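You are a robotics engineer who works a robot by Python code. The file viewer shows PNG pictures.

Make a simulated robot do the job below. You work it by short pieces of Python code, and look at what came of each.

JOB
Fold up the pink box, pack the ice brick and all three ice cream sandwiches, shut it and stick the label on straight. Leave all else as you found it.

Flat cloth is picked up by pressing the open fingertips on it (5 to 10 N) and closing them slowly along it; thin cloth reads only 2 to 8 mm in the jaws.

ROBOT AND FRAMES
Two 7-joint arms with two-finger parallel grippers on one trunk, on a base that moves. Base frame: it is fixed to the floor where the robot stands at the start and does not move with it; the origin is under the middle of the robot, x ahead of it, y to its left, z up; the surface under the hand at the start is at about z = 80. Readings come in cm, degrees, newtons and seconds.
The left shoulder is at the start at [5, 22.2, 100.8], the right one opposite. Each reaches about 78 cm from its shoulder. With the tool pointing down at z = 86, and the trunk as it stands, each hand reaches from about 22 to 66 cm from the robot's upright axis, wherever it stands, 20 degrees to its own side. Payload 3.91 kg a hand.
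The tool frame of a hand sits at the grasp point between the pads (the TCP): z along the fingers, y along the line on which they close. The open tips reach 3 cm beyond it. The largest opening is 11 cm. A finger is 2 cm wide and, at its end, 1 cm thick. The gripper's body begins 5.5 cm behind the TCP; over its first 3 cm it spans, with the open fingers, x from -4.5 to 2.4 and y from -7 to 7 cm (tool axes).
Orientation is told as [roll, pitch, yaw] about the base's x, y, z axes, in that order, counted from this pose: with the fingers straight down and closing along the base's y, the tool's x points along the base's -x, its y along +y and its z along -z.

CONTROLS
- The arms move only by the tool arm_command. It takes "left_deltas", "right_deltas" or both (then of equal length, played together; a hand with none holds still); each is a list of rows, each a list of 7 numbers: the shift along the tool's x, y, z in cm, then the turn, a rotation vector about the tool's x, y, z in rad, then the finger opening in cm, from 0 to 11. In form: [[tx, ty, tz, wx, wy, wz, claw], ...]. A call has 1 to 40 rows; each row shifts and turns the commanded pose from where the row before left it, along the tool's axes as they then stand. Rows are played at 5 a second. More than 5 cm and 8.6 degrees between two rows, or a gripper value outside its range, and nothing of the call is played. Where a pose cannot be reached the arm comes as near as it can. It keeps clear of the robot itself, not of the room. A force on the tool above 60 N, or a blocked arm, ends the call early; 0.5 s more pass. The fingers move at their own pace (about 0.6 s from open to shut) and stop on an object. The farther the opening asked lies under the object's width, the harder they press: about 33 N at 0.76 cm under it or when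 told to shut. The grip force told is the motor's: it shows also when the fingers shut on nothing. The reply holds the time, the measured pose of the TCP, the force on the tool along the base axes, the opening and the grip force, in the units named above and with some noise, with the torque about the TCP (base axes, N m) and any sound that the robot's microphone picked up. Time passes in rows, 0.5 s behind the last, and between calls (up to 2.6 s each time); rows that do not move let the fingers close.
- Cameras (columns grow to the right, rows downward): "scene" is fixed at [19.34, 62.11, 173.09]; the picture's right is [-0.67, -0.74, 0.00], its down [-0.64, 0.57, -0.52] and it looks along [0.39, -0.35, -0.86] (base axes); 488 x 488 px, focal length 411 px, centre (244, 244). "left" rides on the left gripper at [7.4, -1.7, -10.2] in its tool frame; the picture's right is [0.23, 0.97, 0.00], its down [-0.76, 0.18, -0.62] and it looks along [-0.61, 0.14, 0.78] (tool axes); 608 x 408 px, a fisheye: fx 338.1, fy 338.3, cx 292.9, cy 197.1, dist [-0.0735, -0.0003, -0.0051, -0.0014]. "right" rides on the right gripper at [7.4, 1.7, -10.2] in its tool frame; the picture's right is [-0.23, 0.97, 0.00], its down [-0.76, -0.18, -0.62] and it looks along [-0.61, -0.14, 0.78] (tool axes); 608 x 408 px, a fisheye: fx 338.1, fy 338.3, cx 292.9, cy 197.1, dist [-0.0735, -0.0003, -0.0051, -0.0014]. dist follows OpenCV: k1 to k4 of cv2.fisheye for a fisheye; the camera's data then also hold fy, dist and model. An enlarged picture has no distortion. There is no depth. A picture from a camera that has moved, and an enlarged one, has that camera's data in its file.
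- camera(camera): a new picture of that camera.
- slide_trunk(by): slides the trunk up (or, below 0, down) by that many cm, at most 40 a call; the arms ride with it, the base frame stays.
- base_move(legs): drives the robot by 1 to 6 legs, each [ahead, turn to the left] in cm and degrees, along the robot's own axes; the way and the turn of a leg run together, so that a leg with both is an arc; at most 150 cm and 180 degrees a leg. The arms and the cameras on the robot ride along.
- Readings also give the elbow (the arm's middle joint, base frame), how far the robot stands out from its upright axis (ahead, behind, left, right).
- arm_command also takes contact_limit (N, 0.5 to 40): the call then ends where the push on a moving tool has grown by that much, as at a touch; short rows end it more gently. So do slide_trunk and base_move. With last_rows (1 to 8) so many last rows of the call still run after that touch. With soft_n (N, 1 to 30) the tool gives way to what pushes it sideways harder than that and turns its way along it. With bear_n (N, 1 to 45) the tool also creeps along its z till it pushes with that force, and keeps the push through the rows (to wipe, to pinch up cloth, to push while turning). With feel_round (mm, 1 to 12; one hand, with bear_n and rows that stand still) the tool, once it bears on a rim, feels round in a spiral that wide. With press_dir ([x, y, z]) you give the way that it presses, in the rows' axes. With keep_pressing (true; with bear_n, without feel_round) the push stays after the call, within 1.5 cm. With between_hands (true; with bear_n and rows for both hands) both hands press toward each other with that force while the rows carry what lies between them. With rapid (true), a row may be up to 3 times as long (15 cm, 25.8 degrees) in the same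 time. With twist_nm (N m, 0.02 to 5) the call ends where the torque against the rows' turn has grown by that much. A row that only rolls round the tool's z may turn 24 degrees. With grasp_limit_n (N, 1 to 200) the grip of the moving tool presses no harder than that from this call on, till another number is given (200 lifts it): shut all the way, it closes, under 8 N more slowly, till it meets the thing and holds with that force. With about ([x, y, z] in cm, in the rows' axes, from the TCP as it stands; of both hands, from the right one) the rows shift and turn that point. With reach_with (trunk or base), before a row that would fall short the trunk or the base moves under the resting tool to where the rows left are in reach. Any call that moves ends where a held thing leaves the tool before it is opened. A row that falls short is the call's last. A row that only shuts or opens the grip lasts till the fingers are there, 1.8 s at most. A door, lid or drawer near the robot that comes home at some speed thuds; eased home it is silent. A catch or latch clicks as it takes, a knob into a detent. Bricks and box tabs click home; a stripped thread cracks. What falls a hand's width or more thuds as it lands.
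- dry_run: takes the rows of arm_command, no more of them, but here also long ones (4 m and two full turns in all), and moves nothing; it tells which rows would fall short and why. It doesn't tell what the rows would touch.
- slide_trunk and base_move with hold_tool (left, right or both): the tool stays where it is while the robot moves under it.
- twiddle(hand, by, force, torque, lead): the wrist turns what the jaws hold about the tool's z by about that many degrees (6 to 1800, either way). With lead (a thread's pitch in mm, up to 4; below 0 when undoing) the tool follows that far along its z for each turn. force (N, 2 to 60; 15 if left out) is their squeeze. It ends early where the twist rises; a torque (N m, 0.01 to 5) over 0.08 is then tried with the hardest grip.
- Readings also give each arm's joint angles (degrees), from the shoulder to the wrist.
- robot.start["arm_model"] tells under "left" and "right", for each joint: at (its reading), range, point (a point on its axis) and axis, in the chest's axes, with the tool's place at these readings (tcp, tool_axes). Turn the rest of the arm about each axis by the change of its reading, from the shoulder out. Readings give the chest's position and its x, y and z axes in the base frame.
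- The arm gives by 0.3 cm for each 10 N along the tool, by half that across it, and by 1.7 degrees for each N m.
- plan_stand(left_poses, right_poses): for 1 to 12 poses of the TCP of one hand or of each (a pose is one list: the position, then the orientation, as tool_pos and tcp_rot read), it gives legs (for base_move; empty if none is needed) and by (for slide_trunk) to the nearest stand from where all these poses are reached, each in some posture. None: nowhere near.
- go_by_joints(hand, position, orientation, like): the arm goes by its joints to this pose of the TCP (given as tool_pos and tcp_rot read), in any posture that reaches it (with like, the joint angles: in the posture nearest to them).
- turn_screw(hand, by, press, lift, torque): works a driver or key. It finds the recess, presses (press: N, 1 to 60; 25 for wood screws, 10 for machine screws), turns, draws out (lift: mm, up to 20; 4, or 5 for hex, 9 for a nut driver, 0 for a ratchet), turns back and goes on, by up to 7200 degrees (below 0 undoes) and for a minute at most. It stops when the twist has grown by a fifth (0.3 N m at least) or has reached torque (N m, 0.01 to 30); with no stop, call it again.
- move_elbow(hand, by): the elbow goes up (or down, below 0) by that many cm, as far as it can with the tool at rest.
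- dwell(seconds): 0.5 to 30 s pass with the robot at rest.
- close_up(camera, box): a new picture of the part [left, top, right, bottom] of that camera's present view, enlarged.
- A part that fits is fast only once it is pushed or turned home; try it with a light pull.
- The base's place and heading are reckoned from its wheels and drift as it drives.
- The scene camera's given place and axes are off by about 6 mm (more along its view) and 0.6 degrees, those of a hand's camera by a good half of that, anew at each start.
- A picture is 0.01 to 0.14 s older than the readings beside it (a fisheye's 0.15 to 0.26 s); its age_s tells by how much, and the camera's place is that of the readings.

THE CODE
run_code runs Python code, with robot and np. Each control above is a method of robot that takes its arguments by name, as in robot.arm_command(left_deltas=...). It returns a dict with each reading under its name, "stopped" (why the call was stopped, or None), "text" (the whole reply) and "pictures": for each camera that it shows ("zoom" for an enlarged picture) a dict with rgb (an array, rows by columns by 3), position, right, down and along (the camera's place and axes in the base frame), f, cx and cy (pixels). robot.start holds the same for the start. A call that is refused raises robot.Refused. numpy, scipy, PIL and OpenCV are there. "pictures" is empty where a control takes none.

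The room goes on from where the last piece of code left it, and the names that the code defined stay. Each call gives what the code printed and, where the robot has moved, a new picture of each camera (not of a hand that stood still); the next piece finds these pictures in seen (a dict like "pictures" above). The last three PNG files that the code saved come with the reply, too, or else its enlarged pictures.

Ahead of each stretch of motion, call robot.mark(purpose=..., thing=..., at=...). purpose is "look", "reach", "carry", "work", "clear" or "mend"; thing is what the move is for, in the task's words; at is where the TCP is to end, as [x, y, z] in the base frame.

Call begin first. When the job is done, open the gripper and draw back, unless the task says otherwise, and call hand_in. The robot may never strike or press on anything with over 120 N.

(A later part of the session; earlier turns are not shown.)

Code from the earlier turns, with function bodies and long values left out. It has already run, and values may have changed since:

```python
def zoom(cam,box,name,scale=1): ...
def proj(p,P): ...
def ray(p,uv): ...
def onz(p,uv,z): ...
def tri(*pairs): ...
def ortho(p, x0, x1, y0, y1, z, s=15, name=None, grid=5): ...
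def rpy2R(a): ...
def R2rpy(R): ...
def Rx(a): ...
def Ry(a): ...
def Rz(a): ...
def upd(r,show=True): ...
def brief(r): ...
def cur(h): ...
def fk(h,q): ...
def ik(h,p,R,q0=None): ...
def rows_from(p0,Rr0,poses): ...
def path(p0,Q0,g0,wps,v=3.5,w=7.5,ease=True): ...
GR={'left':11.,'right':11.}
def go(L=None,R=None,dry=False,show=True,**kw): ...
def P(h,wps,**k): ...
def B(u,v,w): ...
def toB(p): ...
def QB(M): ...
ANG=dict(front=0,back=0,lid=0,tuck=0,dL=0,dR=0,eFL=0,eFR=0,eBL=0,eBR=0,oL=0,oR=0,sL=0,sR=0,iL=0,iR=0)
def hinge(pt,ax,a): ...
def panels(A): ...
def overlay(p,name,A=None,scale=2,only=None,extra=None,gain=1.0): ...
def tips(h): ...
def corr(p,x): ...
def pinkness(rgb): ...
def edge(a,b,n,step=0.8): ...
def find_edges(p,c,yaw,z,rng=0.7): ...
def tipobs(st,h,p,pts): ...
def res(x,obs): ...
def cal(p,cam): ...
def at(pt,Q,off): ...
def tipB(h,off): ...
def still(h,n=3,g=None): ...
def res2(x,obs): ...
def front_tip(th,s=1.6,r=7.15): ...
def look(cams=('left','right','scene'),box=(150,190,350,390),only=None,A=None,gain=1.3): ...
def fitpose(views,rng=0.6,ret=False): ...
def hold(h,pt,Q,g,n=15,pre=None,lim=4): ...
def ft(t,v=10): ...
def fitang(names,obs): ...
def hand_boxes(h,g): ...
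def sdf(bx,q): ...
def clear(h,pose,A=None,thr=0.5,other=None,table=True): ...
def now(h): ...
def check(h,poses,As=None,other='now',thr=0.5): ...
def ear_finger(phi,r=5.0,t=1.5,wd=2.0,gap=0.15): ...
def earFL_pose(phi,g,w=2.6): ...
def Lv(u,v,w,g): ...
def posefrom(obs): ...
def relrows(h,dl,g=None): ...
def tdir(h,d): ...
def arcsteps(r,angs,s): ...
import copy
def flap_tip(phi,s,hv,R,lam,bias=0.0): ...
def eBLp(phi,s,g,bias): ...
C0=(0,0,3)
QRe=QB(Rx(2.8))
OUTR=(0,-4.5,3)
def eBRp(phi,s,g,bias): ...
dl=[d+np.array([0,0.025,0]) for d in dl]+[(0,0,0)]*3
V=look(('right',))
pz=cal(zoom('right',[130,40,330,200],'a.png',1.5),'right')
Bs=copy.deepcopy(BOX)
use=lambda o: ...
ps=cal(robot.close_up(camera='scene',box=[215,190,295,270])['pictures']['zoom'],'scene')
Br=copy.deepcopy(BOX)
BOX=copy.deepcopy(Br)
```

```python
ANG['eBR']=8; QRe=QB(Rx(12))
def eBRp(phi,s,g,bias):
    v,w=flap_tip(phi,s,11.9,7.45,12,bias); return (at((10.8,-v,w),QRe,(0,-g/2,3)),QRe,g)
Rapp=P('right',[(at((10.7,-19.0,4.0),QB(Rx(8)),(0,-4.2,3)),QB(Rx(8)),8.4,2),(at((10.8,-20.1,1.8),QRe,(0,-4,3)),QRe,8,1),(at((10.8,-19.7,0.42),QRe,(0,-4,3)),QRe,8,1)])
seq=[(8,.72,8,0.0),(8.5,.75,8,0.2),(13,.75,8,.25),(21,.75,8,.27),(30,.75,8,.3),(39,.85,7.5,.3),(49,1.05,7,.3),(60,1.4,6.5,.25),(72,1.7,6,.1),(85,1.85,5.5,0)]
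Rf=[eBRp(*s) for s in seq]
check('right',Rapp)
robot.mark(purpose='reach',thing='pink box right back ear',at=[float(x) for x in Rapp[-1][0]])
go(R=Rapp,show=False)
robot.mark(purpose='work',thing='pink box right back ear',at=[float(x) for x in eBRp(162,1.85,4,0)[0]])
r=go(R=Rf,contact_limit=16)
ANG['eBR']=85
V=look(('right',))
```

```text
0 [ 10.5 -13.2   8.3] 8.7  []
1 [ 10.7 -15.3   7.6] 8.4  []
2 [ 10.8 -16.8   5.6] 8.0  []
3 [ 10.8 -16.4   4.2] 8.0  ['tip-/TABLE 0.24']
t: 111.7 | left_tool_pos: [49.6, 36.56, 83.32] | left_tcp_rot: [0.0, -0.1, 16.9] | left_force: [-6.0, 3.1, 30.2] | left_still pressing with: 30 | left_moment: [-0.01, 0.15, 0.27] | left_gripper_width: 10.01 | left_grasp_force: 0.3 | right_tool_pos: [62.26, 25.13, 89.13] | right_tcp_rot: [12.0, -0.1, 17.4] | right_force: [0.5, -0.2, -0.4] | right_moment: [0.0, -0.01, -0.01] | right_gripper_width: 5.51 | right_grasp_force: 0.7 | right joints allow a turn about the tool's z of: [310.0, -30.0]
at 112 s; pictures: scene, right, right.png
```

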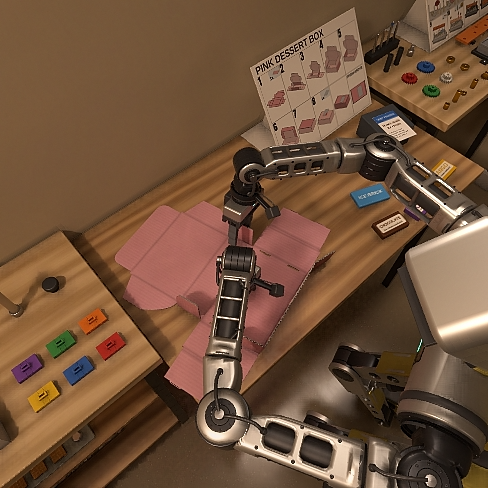

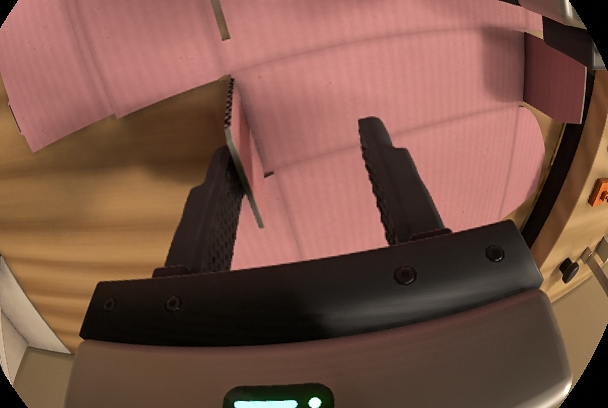

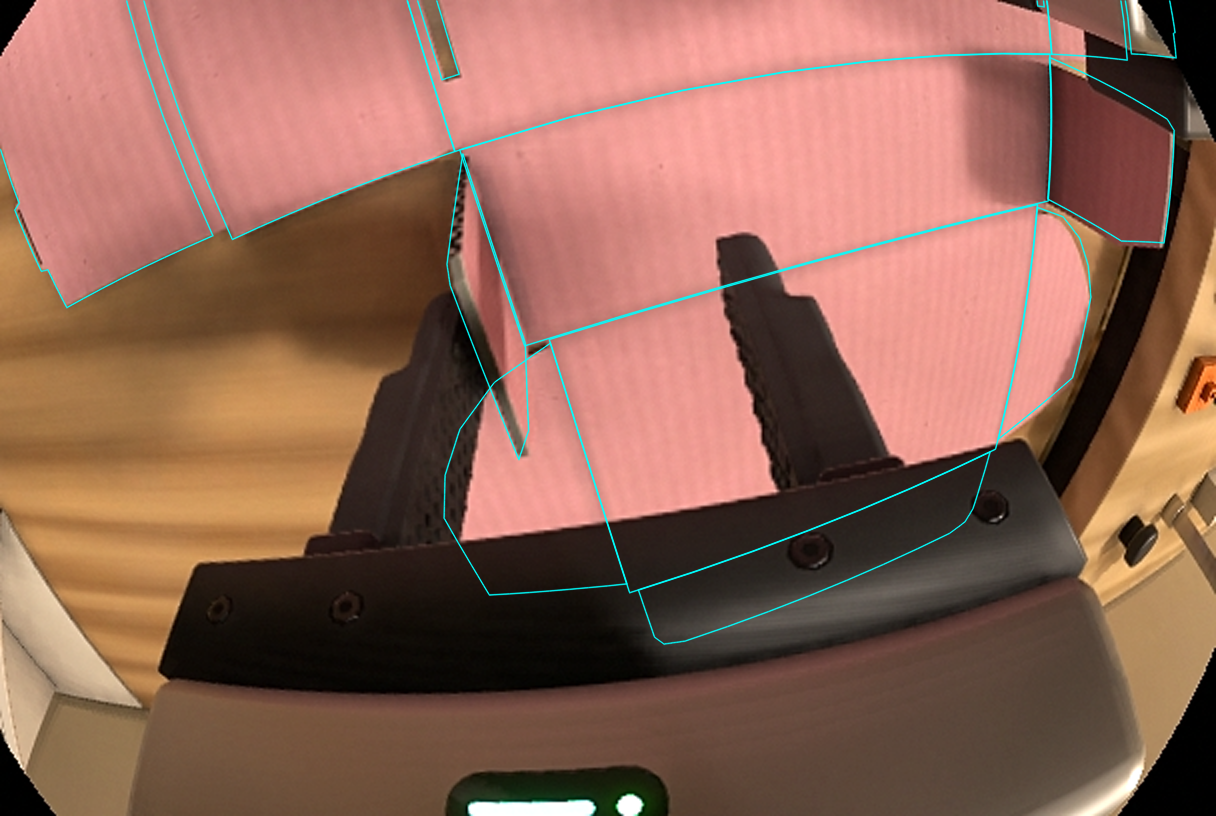

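```python
Rf=[eBRp(*s) for s in [(100,1.85,5,0),(115,1.85,4.5,0),(130,1.85,4,0),(143,1.85,4,0),(154,1.85,4,0),(162,1.85,4,0)]]
r=go(R=Rf+[Rf[-1]]*12)
QV=QB(np.eye(3)); PV=(0,0,2.0)
Rf=[eBRp(*s) for s in [(148,1.85,4,0),(130,1.85,4,0),(112,1.85,4,0)]]+[(at((11.6,-10.9,6.0),QB(Rx(6)),PV),QB(Rx(6)),3.6),(at((12.3,-11.9,5.8),QV,PV),QV,2.6)]
robot.mark(purpose='reach',thing='pink box right back ear',at=[float(x) for x in Rf[-1][0]])
r=go(R=Rf)
ANG['eBR']=91
V=look(('right',))
def crank(th,h=4.3,s=5.7,g=0):
    t=np.radians(th); return (at((8+h*np.cos(t)-s*np.sin(t),-11.9,0.1+h*np.sin(t)+s*np.cos(t)),QV,PV),QV,g)
ths=[0,15,30,45,60,75,90]
check('right',[crank(t,g=0.2) for t in ths],[dict(back=t) for t in ths],thr=1.2)
check('left',[now('left')]*len(ths),[dict(back=t) for t in ths],thr=1.5,other=None)
r=go(R=[crank(t) for t in ths],dry=True)
```

```text
t: 115.4 | left_tool_pos: [49.61, 36.56, 83.32] | left_tcp_rot: [0.0, -0.1, 16.9] | left_force: [-5.2, 3.7, 29.6] | left_mean force: [-5.07, 3.03, 30.08] | left_still pressing with: 30 | left_moment: [0.07, 0.18, 0.23] | left_gripper_width: 10.01 | left_grasp_force: 0.2 | right_tool_pos: [60.91, 29.99, 85.32] | right_tcp_rot: [11.5, 0.0, 17.0] | right_force: [-0.2, -0.5, 0.9] | right_mean force: [0.03, -0.13, 0.53] | right_moment: [-0.04, 0.01, -0.03] | right_gripper_width: 4.06 | right_grasp_force: 0.0 | right joints allow a turn about the tool's z of: [310.0, -30.0]
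t: 117.4 | left_tool_pos: [49.61, 36.56, 83.32] | left_tcp_rot: [0.0, -0.1, 16.9] | left_force: [-4.9, 2.5, 29.7] | left_still pressing with: 30 | left_moment: [0.07, 0.17, 0.27] | left_gripper_width: 10.01 | left_grasp_force: 0.2 | right_tool_pos: [64.49, 23.96, 87.66] | right_tcp_rot: [0.4, -0.2, 17.4] | right_force: [0.5, -0.6, -0.7] | right_moment: [-0.01, 0.0, -0.01] | right_gripper_width: 2.56 | right_grasp_force: 0.1 | right joints allow a turn about the tool's z of: [310.0, -30.0]
0 [ 12.3 -11.9   7.8] 0.2 {'back': 0} ['tip+/eBR 0.04', 'fing+/eBR 0.02', 'tip-/eBR 0.14', 'fing-/eBR 0.17']
1 [ 10.7 -11.9   8.7] 0.2 {'back': 15} ['tip+/eBR 0.03', 'fing+/eBR 0.02', 'tip-/eBR 0.13', 'fing-/eBR 0.17']
2 [  8.9 -11.9   9.2] 0.2 {'back': 30} ['tip+/eBR 0.03', 'fing+/eBR 0.02', 'tip-/eBR 0.13', 'fing-/eBR 0.16']
3 [  7.  -11.9   9.2] 0.2 {'back': 45} ['tip+/eBR 0.03', 'fing+/eBR 0.02', 'tip-/eBR 0.13', 'fing-/eBR 0.16']
4 [  5.2 -11.9   8.7] 0.2 {'back': 60} ['tip+/eBR 0.03', 'fing+/eBR 0.02', 'tip-/eBR 0.13', 'fing-/eBR 0.15']
5 [  3.6 -11.9   7.7] 0.2 {'back': 75} ['tip+/eBR 0.03', 'fing+/eBR 0.03', 'tip-/eBR 0.13', 'fing-/eBR 0.14']
6 [  2.3 -11.9   6.4] 0.2 {'back': 90} ['tip+/eBR 0.04', 'fing+/eBR 0.04', 'tip-/eBR 0.14', 'fing-/eBR 0.13', 'bump/dR 1.20']
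0 [1.9 4.4 3.3] 10.0 {'back': 0} ['tip+/base 0.09', 'tip-/base 0.09', 'tip+/TABLE 0.32', 'tip-/TABLE 0.32']
1 [1.9 4.4 3.3] 10.0 {'back': 15} ['tip+/base 0.09', 'tip-/base 0.09', 'tip+/TABLE 0.32', 'tip-/TABLE 0.32']
2 [1.9 4.4 3.3] 10.0 {'back': 30} ['tip+/base 0.09', 'tip-/base 0.09', 'tip+/TABLE 0.32', 'tip-/TABLE 0.32']
3 [1.9 4.4 3.3] 10.0 {'back': 45} ['tip+/base 0.09', 'tip-/base 0.09', 'fing+/eBL 0.99', 'knuck+/eBL 1.33', 'tip+/TABLE 0.32', 'tip-/TABLE 0.32']
4 [1.9 4.4 3.3] 10.0 {'back': 60} ['tip+/base 0.09', 'tip-/base 0.09', 'fing+/eBL 0.97', 'knuck+/eBL 0.84', 'tip+/TABLE 0.32', 'tip-/TABLE 0.32']
5 [1.9 4.4 3.3] 10.0 {'back': 75} ['tip+/base 0.09', 'tip-/base 0.09', 'tip+/eBL 1.47', 'fing+/eBL 0.96', 'knuck+/eBL 0.78', 'tip+/TABLE 0.32', 'tip-/TABLE 0.32']
6 [1.9 4.4 3.3] 10.0 {'back': 90} ['tip+/base 0.09', 'tip-/base 0.09', 'tip+/eBL 1.47', 'fing+/eBL 0.97', 'knuck+/eBL 1.06', 'tip+/TABLE 0.32', 'tip-/TABLE 0.32']
dry: every row is in reach
at 117 s; pictures: scene, right, right.png
```

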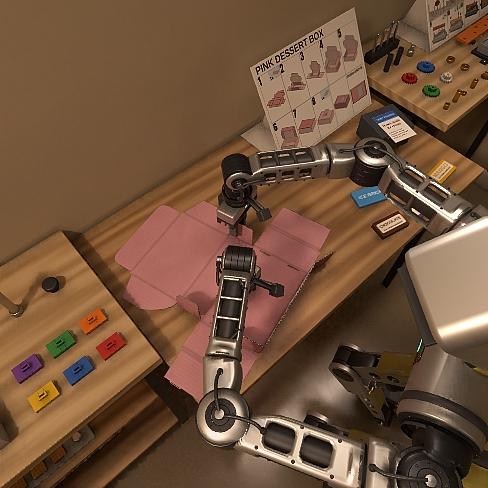

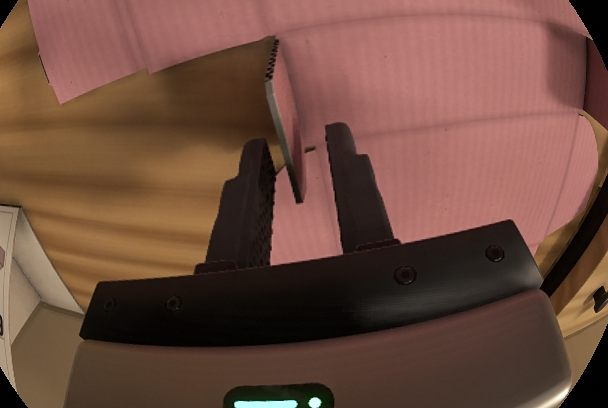

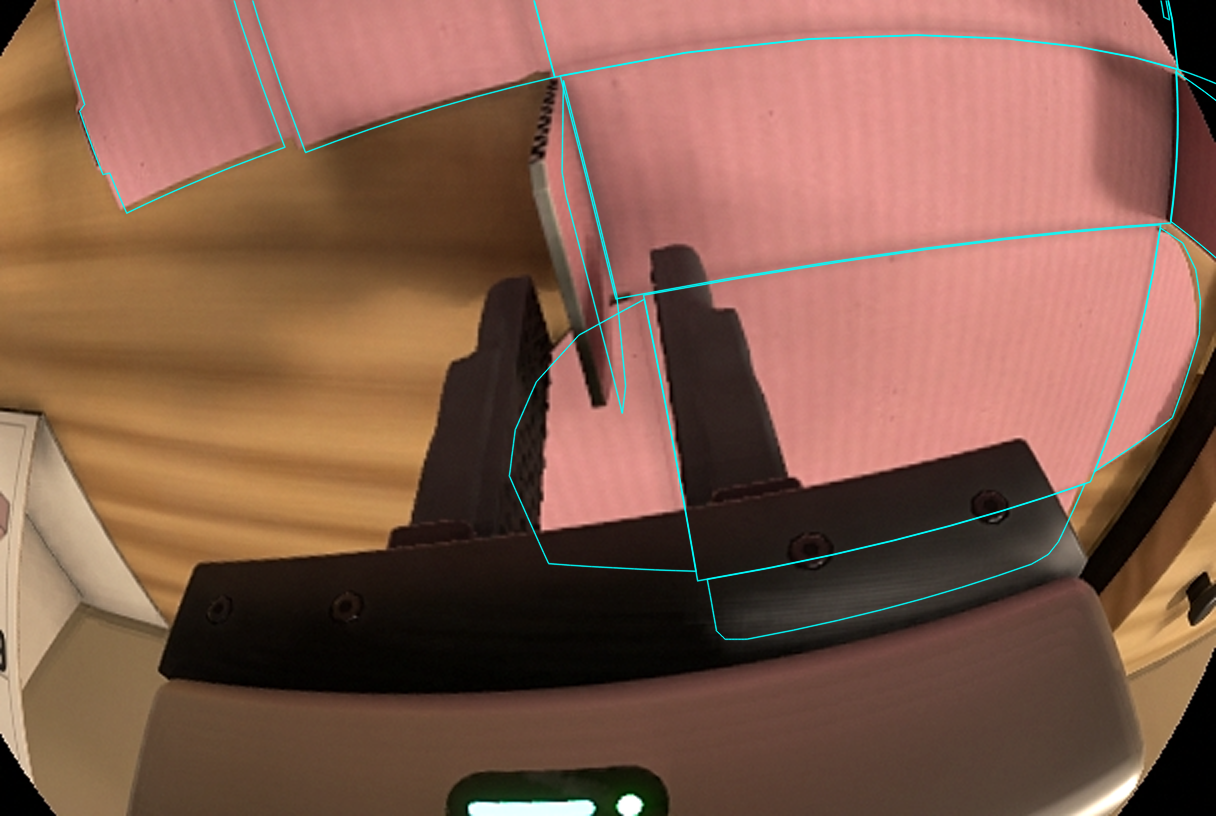

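```python
robot.mark(purpose='work',thing='pink box back wall',at=[float(x) for x in crank(90)[0]])
r=upd(robot.arm_command(right_deltas=still('right',5,0),grasp_limit_n=12)); GR['right']=0
print(tipB('right',PV))
r=go(R=[crank(t) for t in (3,9,18,27,36,45)]+[crank(45)]*2)
print(tipB('right',PV))
ANG['back']=45
V=look(('right','scene'))
```

```text
t: 119.8 | left_tool_pos: [49.61, 36.55, 83.32] | left_tcp_rot: [0.0, -0.1, 16.9] | left_force: [-4.5, 2.5, 31.2] | left_mean force: [-4.9, 3.21, 29.93] | left_still pressing with: 30 | left_moment: [0.02, 0.15, 0.23] | left_gripper_width: 10.01 | left_grasp_force: 0.7 | right_tool_pos: [64.55, 23.99, 87.77] | right_tcp_rot: [0.1, 0.0, 16.9] | right_force: [-0.6, -2.8, 0.5] | right_mean force: [-0.25, -1.03, 0.41] | right_moment: [-0.13, -0.1, -0.08] | right_gripper_width: 0.27 | right_grasp_force: 13.9 | right joints allow a turn about the tool's z of: [310.0, -30.0]
[ 12.47 -12.06   5.74]
t: 121.7 | left_tool_pos: [49.61, 36.55, 83.32] | left_tcp_rot: [0.0, 0.0, 16.9] | left_force: [-5.5, 2.8, 29.6] | left_mean force: [-5.6, 3.06, 30.72] | left_still pressing with: 30 | left_moment: [0.08, 0.18, 0.18] | left_gripper_width: 10.01 | left_grasp_force: 0.8 | right_tool_pos: [59.55, 22.51, 89.14] | right_tcp_rot: [-0.2, -0.7, 17.1] | right_force: [7.2, -1.5, 1.1] | right_mean force: [7.44, -1.4, -0.05] | right_moment: [-0.11, -0.27, -0.13] | right_gripper_width: 0.31 | right_grasp_force: 12.7 | right joints allow a turn about the tool's z of: [300.0, -40.0]
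[  7.29 -12.01   7.11]
at 122 s; pictures: scene, right, right.png, scene.png
```

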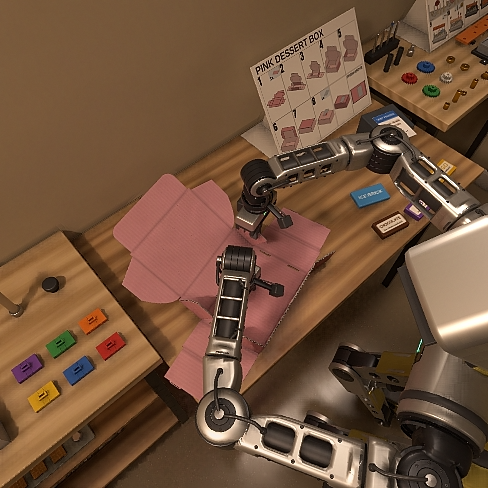

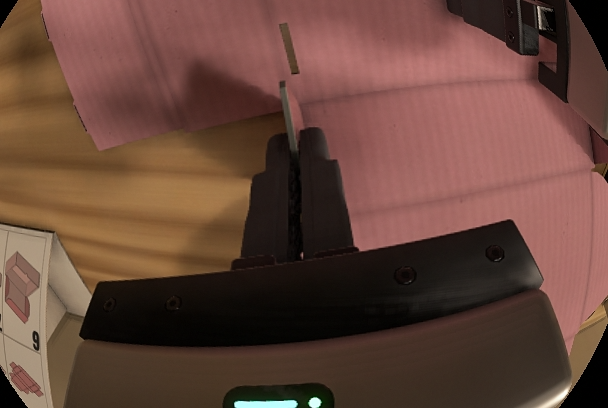

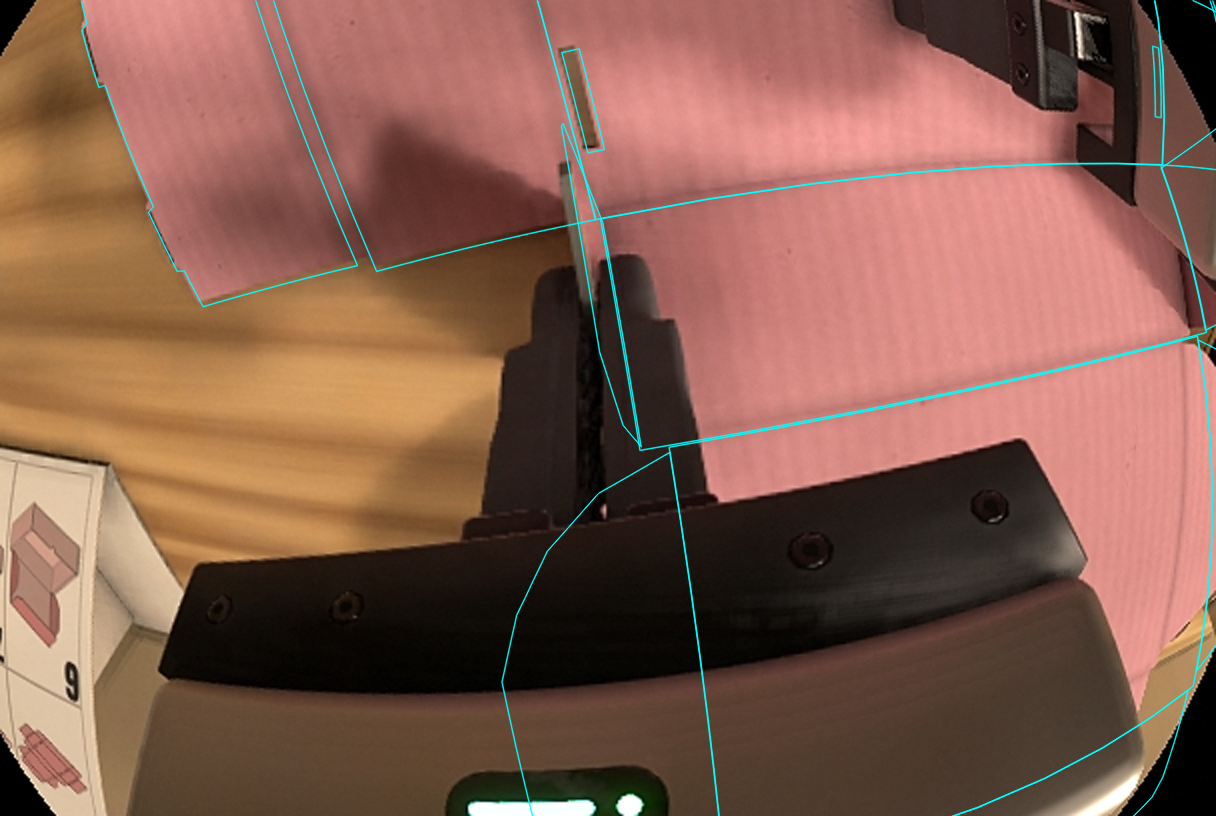

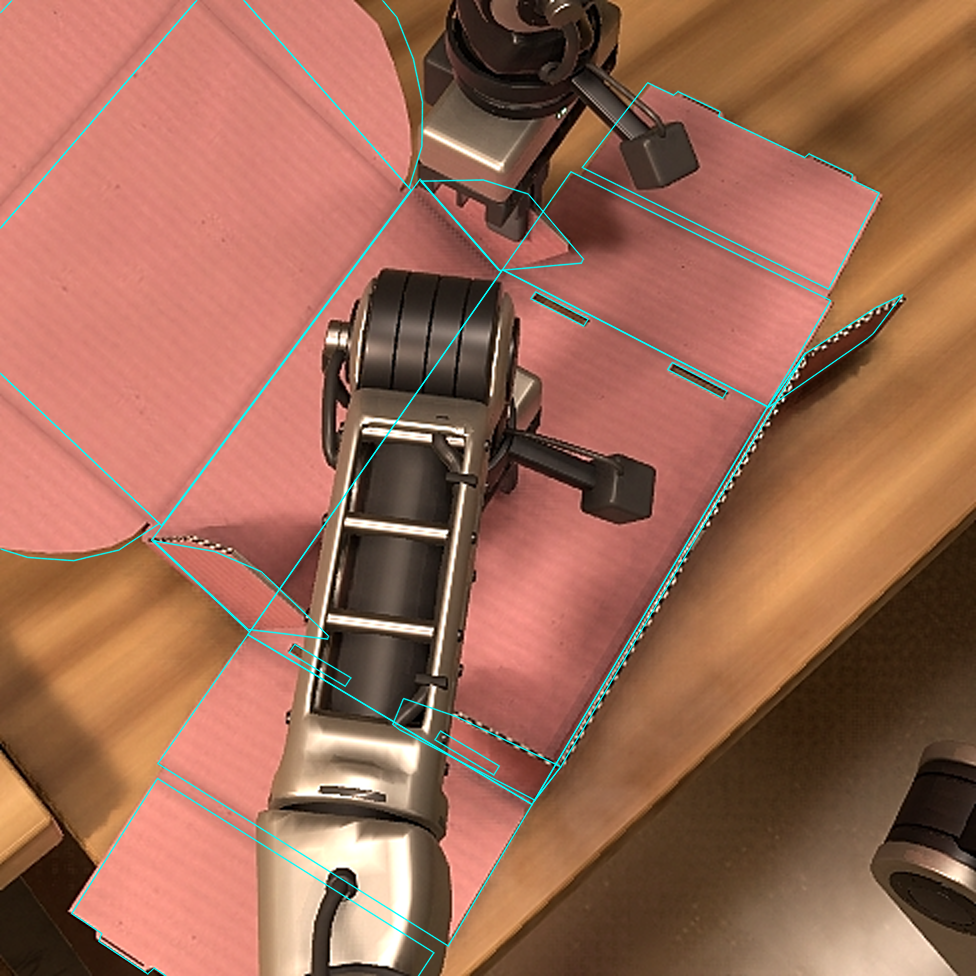

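```python
pts=[(6.3,6.9),(5.3,6.5),(4.4,5.9),(3.6,5.1),(3.0,4.3),(2.6,3.4),(2.4,2.5)]
Rf=[(at((u,-11.9,w),QV,PV),QV,0) for u,w in pts]
r=go(R=Rf+[Rf[-1]]*2,contact_limit=18)
print(tipB('right',PV))
ANG['back']=88
V=look(('right','scene'),box=(130,150,350,370))
```

```text
t: 125.1 | left_tool_pos: [49.61, 36.55, 83.32] | left_tcp_rot: [0.0, -0.2, 16.9] | left_force: [-3.1, 3.4, 29.2] | left_mean force: [-4.09, 3.68, 28.44] | left_still pressing with: 30 | left_moment: [0.06, 0.13, 0.16] | left_gripper_width: 10.01 | left_grasp_force: 0.1 | right_tool_pos: [54.27, 21.14, 85.17] | right_tcp_rot: [0.2, 0.5, 17.1] | right_force: [-5.6, -5.8, 10.4] | right_mean force: [-6.04, -6.01, 11.11] | right_moment: [-0.17, -0.14, -0.26] | right_gripper_width: 0.38 | right_grasp_force: 12.9 | right joints allow a turn about the tool's z of: [290.0, -50.0]
[  1.79 -11.75   3.14]
at 125 s; pictures: scene, right, right.png, scene.png
```

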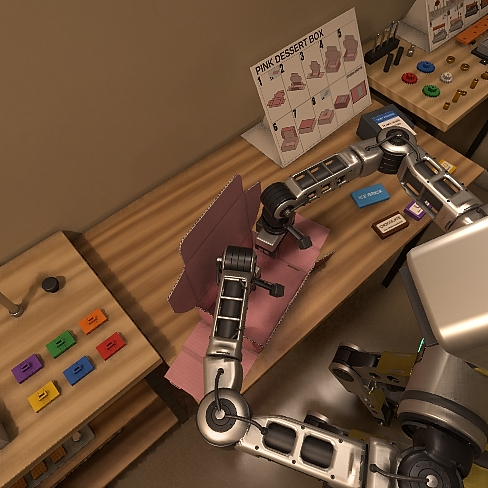

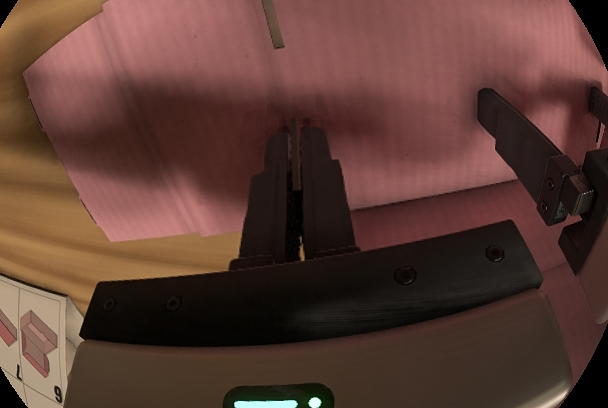

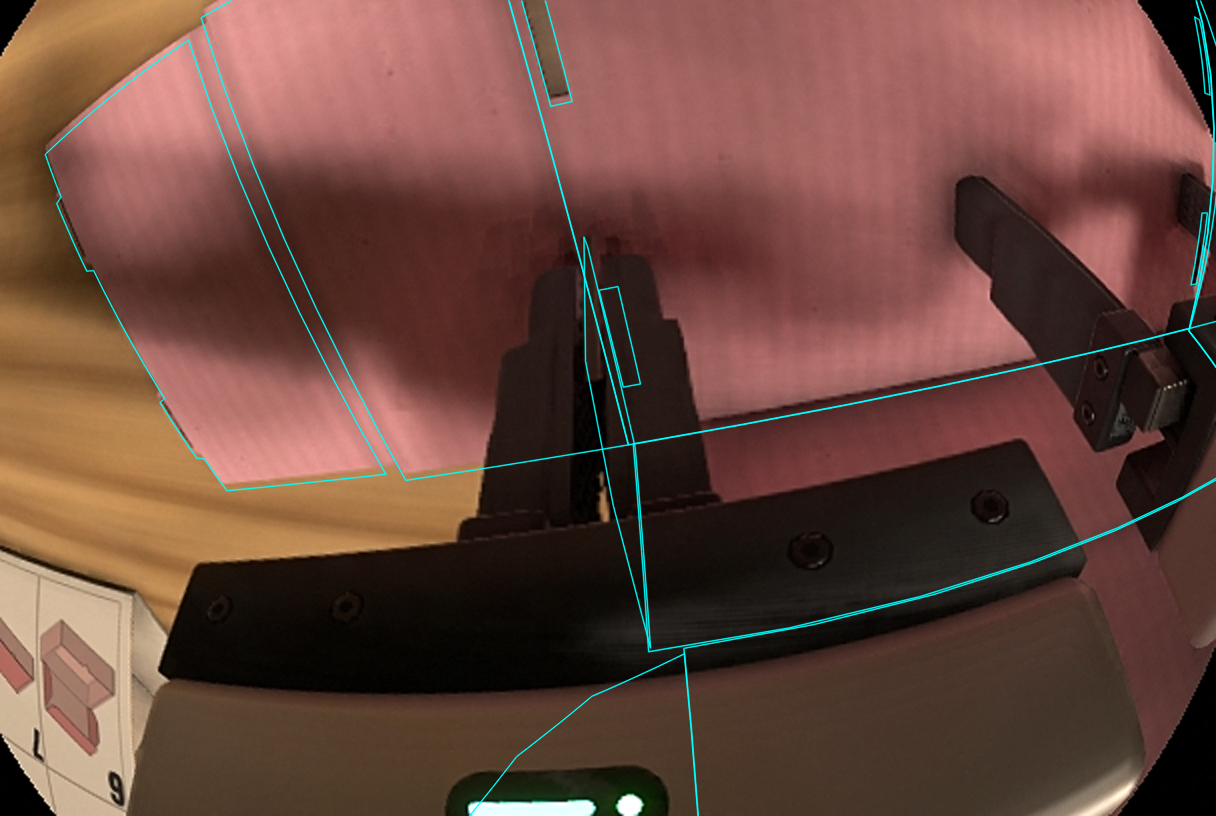

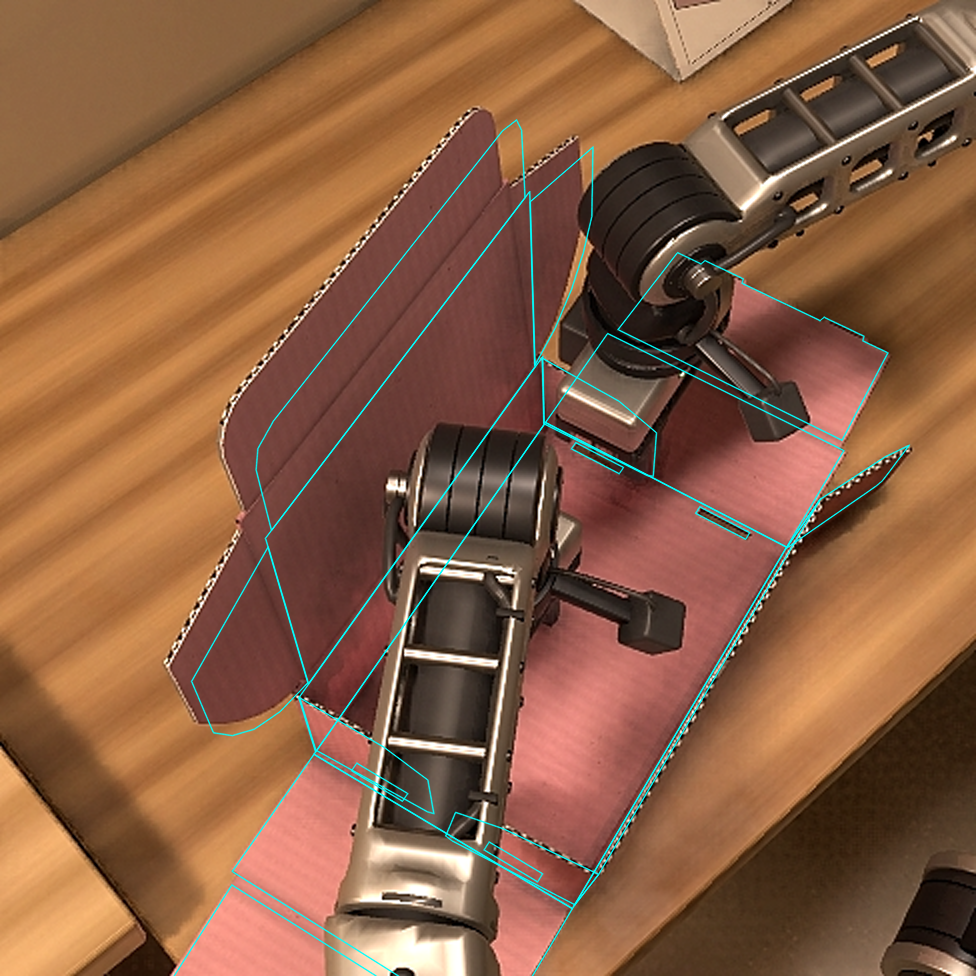

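```python
ANG.update(back=90,lid=-6)
V=look(('left',))
pz=cal(zoom('left',[420,0,608,300],'a.png',1.5),'left'); overlay(pz,'a.png',scale=1.6,gain=1.5)
pz2=cal(zoom('right',[240,90,360,270],'b.png',1.5),'right'); overlay(pz2,'b.png',scale=1.4,gain=2.0,only=['slotR4.15'])
```

```text
at 125 s; pictures: left.png, a.png, b.png
```

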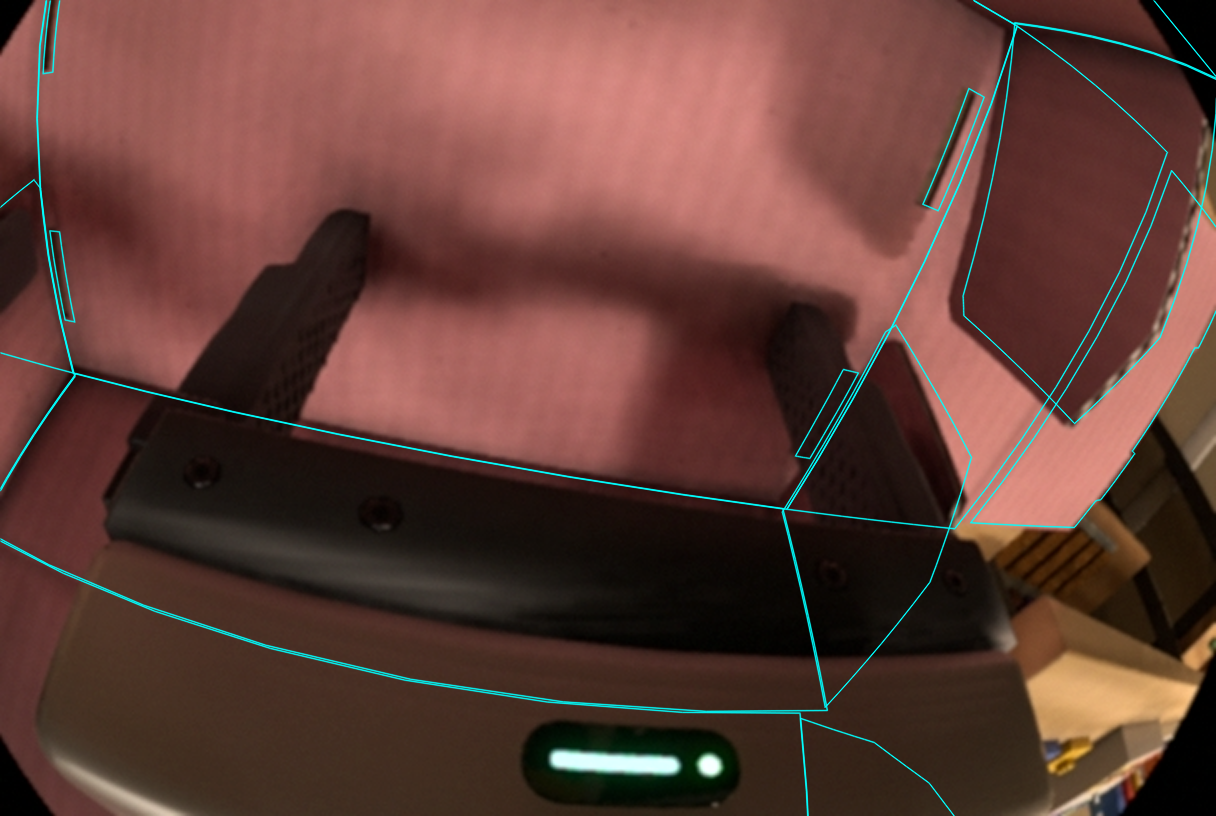

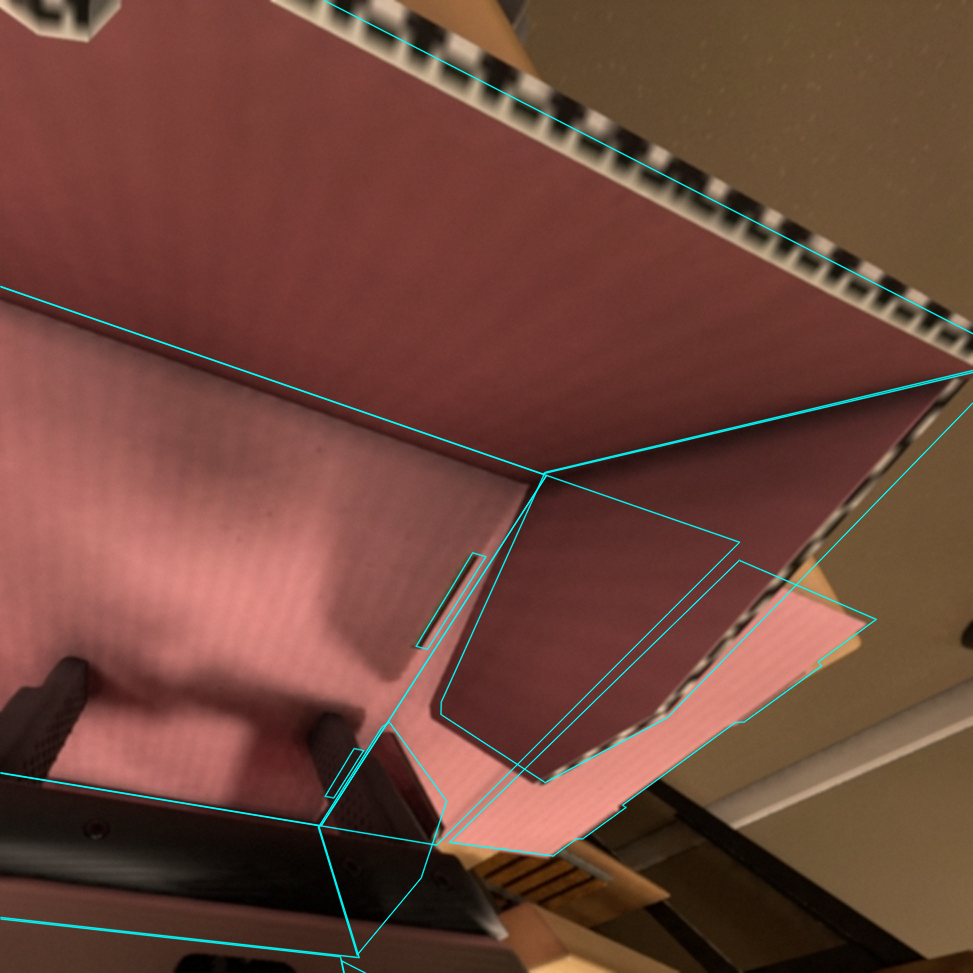

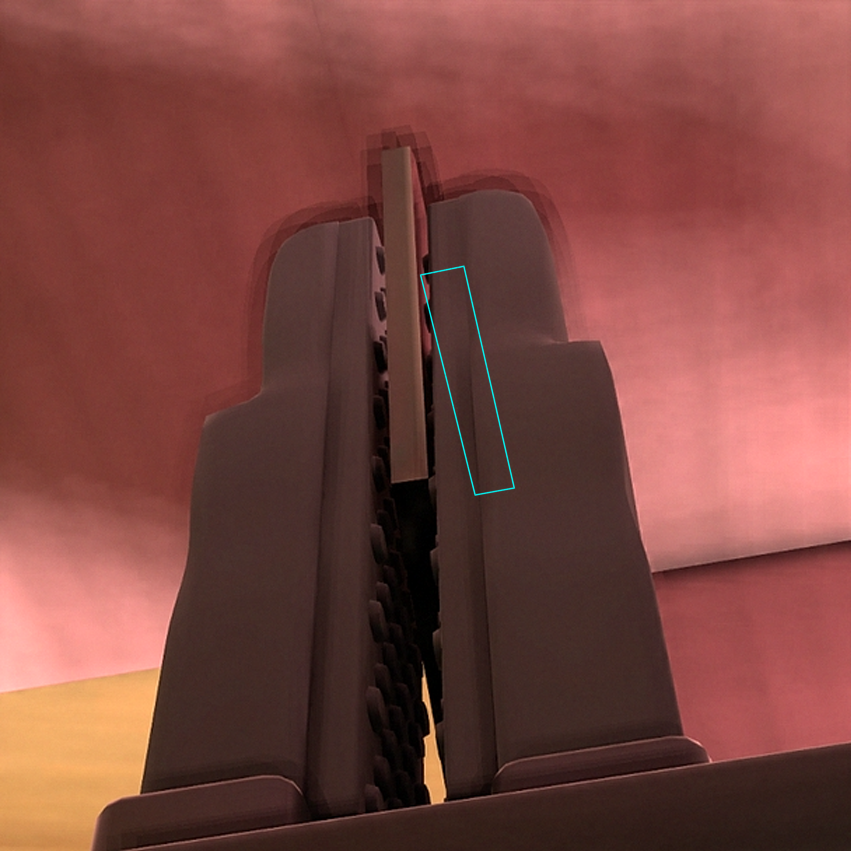

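```python
robot.mark(purpose='work',thing='pink box (hold the back wall by its ear)',at=[float(x) for x in cur('right')[0]])
r=upd(robot.arm_command(right_deltas=relrows('right',[(-0.2,-0.07,0),(-0.2,-0.07,0),(0,0,0),(0,0,0),(0,0,0)]),grasp_limit_n=200))
r=upd(robot.arm_command(right_deltas=still('right',5),bear_n=20,keep_pressing=True))
print(tipB('right',PV), Rz(-BOX['yaw'])@np.array(r['right_mean force']))
_clear=clear
def clear(h,pose,A=None,thr=0.5,other=None,table=True):
    out=_clear(h,pose,A,thr,other,False); p,Q,g=pose
    env={'NEIGH':np.array([[49.4,95],[58.4,120],[84,88.1]]),'TABLE':np.array([[33.3,93],[-47,57.8],[76,80.0]])}
    for k,bx in hand_boxes(h,g).items():
        c=np.array([[x,y,z] for x in np.linspace(*bx[0],5) for y in np.linspace(*bx[1],5) for z in np.linspace(*bx[2],7)])@Q.T+p
        for n,e in env.items():
            d=sdf(e,c).min()
            if d<(thr if n=='TABLE' else 2): out.append('%s/%s %.2f'%(k,n,d))
    return out
def side_pose(h,u,v,w,lam,g,ref=1.0):
    """inner finger's end at (|v|,w); ref 1 = its back corner, 0 = its pad corner"""
    s=1 if h=='left' else -1; Q=QB(Rx(-s*lam)); return (at((u,s*v,w),Q,(0,-s*(g/2+ref),3)),Q,g)
Lapp=P('left',[(at((2,4.8,5),QV,C0),QV,8,2),(at((1.8,6.5,9.2),QB(Rx(-3)),C0),QB(Rx(-3)),5,2),(at((1.8,16,10),QB(Rx(-14)),C0),QB(Rx(-14)),1.5,3),(*side_pose('left',3,27.5,5.5,27,0)[:2],0,4),(*side_pose('left',3.4,28.3,1.0,30,0)[:2],0,2),(*side_pose('left',3.4,27.9,-1.2,30,0)[:2],0,1)])
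check('left',Lapp)
r=go(L=Lapp,dry=True)
```

```text
t: 126.2 | left_tool_pos: [49.61, 36.55, 83.32] | left_tcp_rot: [0.0, -0.1, 16.9] | left_force: [-5.3, 3.4, 29.3] | left_mean force: [-4.8, 3.55, 29.2] | left_still pressing with: 30 | left_moment: [0.06, 0.16, 0.2] | left_gripper_width: 10.01 | left_grasp_force: 0.3 | right_tool_pos: [54.18, 20.88, 85.04] | right_tcp_rot: [0.1, 0.1, 17.0] | right_force: [0.8, -4.7, 8.8] | right_mean force: [0.54, -5.45, 8.68] | right_moment: [-0.23, -0.3, -0.32] | right_gripper_width: 0.22 | right_grasp_force: 32.8 | right joints allow a turn about the tool's z of: [290.0, -50.0]
t: 127.4 | left_tool_pos: [49.6, 36.55, 83.32] | left_tcp_rot: [0.0, -0.3, 16.9] | left_force: [-2.3, 3.3, 30.1] | left_mean force: [-3.84, 3.69, 28.38] | left_still pressing with: 30 | left_moment: [0.08, 0.16, 0.22] | left_gripper_width: 10.01 | left_grasp_force: 0.7 | right_tool_pos: [54.1, 20.87, 84.83] | right_tcp_rot: [0.2, -1.0, 16.9] | right_force: [-4.4, -7.5, 18.4] | right_mean force: [-2.5, -7.15, 16.27] | right_still pressing with: 20 | right_moment: [-0.1, -0.73, -0.39] | right_gripper_width: 0.23 | right_grasp_force: 33.2 | right joints allow a turn about the tool's z of: [290.0, -50.0]
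[  1.6  -11.96   2.8 ] [-4.5  -6.1  16.27]
0 [1.9 4.6 5.6] 9.0  []
1 [2.  4.8 8. ] 8.0  []
2 [ 1.9  5.7 10.1] 6.5  []
3 [ 1.8  6.7 12.2] 5.0  []
4 [ 1.8 10.  12.4] 3.8  []
5 [ 1.8 13.4 12.7] 2.7  []
6 [ 1.8 16.7 12.9] 1.5  []
7 [ 2.1 20.  11.6] 1.1  []
8 [ 2.4 23.2 10.3] 0.8  []
9 [ 2.7 26.5  9. ] 0.4  []
10 [ 3.  29.8  7.7] 0.0  []
11 [ 3.2 30.2  5.4] 0.0  []
12 [ 3.4 30.7  3.1] 0.0  []
13 [ 3.4 30.3  0.9] 0.0  ['bump/NEIGH 1.74']
dry: every row is in reach
at 127 s; pictures: scene
```

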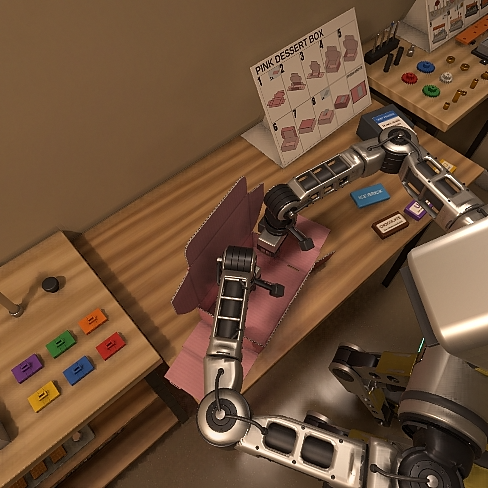

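```python
r=upd(robot.arm_command(right_deltas=relrows('right',[(-0.07,-0.11,0)]*2+[(0,0,0)]*3),bear_n=20,keep_pressing=True))
robot.mark(purpose='reach',thing='pink box left side wall',at=[float(x) for x in Lapp[-1][0]])
r=go(L=Lapp[:-1])
V=look(('left','right','scene'),box=(130,160,350,380))
```

```text
t: 128.6 | left_tool_pos: [49.61, 36.55, 83.32] | left_tcp_rot: [0.0, -0.3, 16.9] | left_force: [-3.2, 3.4, 30.1] | left_mean force: [-3.19, 3.66, 29.96] | left_still pressing with: 30 | left_moment: [0.08, 0.16, 0.2] | left_gripper_width: 10.01 | left_grasp_force: 0.3 | right_tool_pos: [54.1, 20.7, 84.76] | right_tcp_rot: [0.2, -1.2, 17.2] | right_force: [-3.8, -3.7, 19.3] | right_mean force: [-3.64, -5.08, 19.31] | right_still pressing with: 20 | right_moment: [-0.08, -0.84, -0.23] | right_gripper_width: 0.22 | right_grasp_force: 32.8 | right joints allow a turn about the tool's z of: [290.0, -50.0]
t: 131.8 | left_tool_pos: [43.4, 62.14, 81.77] | left_tcp_rot: [-29.8, 0.4, 17.1] | left_force: [0.1, -0.3, -0.5] | left_moment: [0.0, -0.01, -0.02] | left_gripper_width: 0.01 | left_grasp_force: 26.1 | right_tool_pos: [54.24, 20.77, 84.78] | right_tcp_rot: [0.3, -0.9, 17.3] | right_force: [-4.4, -4.7, 19.9] | right_still pressing with: 20 | right_moment: [-0.08, -0.82, -0.17] | right_gripper_width: 0.22 | right_grasp_force: 33.0 | left joints allow a turn about the tool's z of: [190.0, -160.0]
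at 132 s; pictures: scene, left, left.png, right.png, scene.png
```

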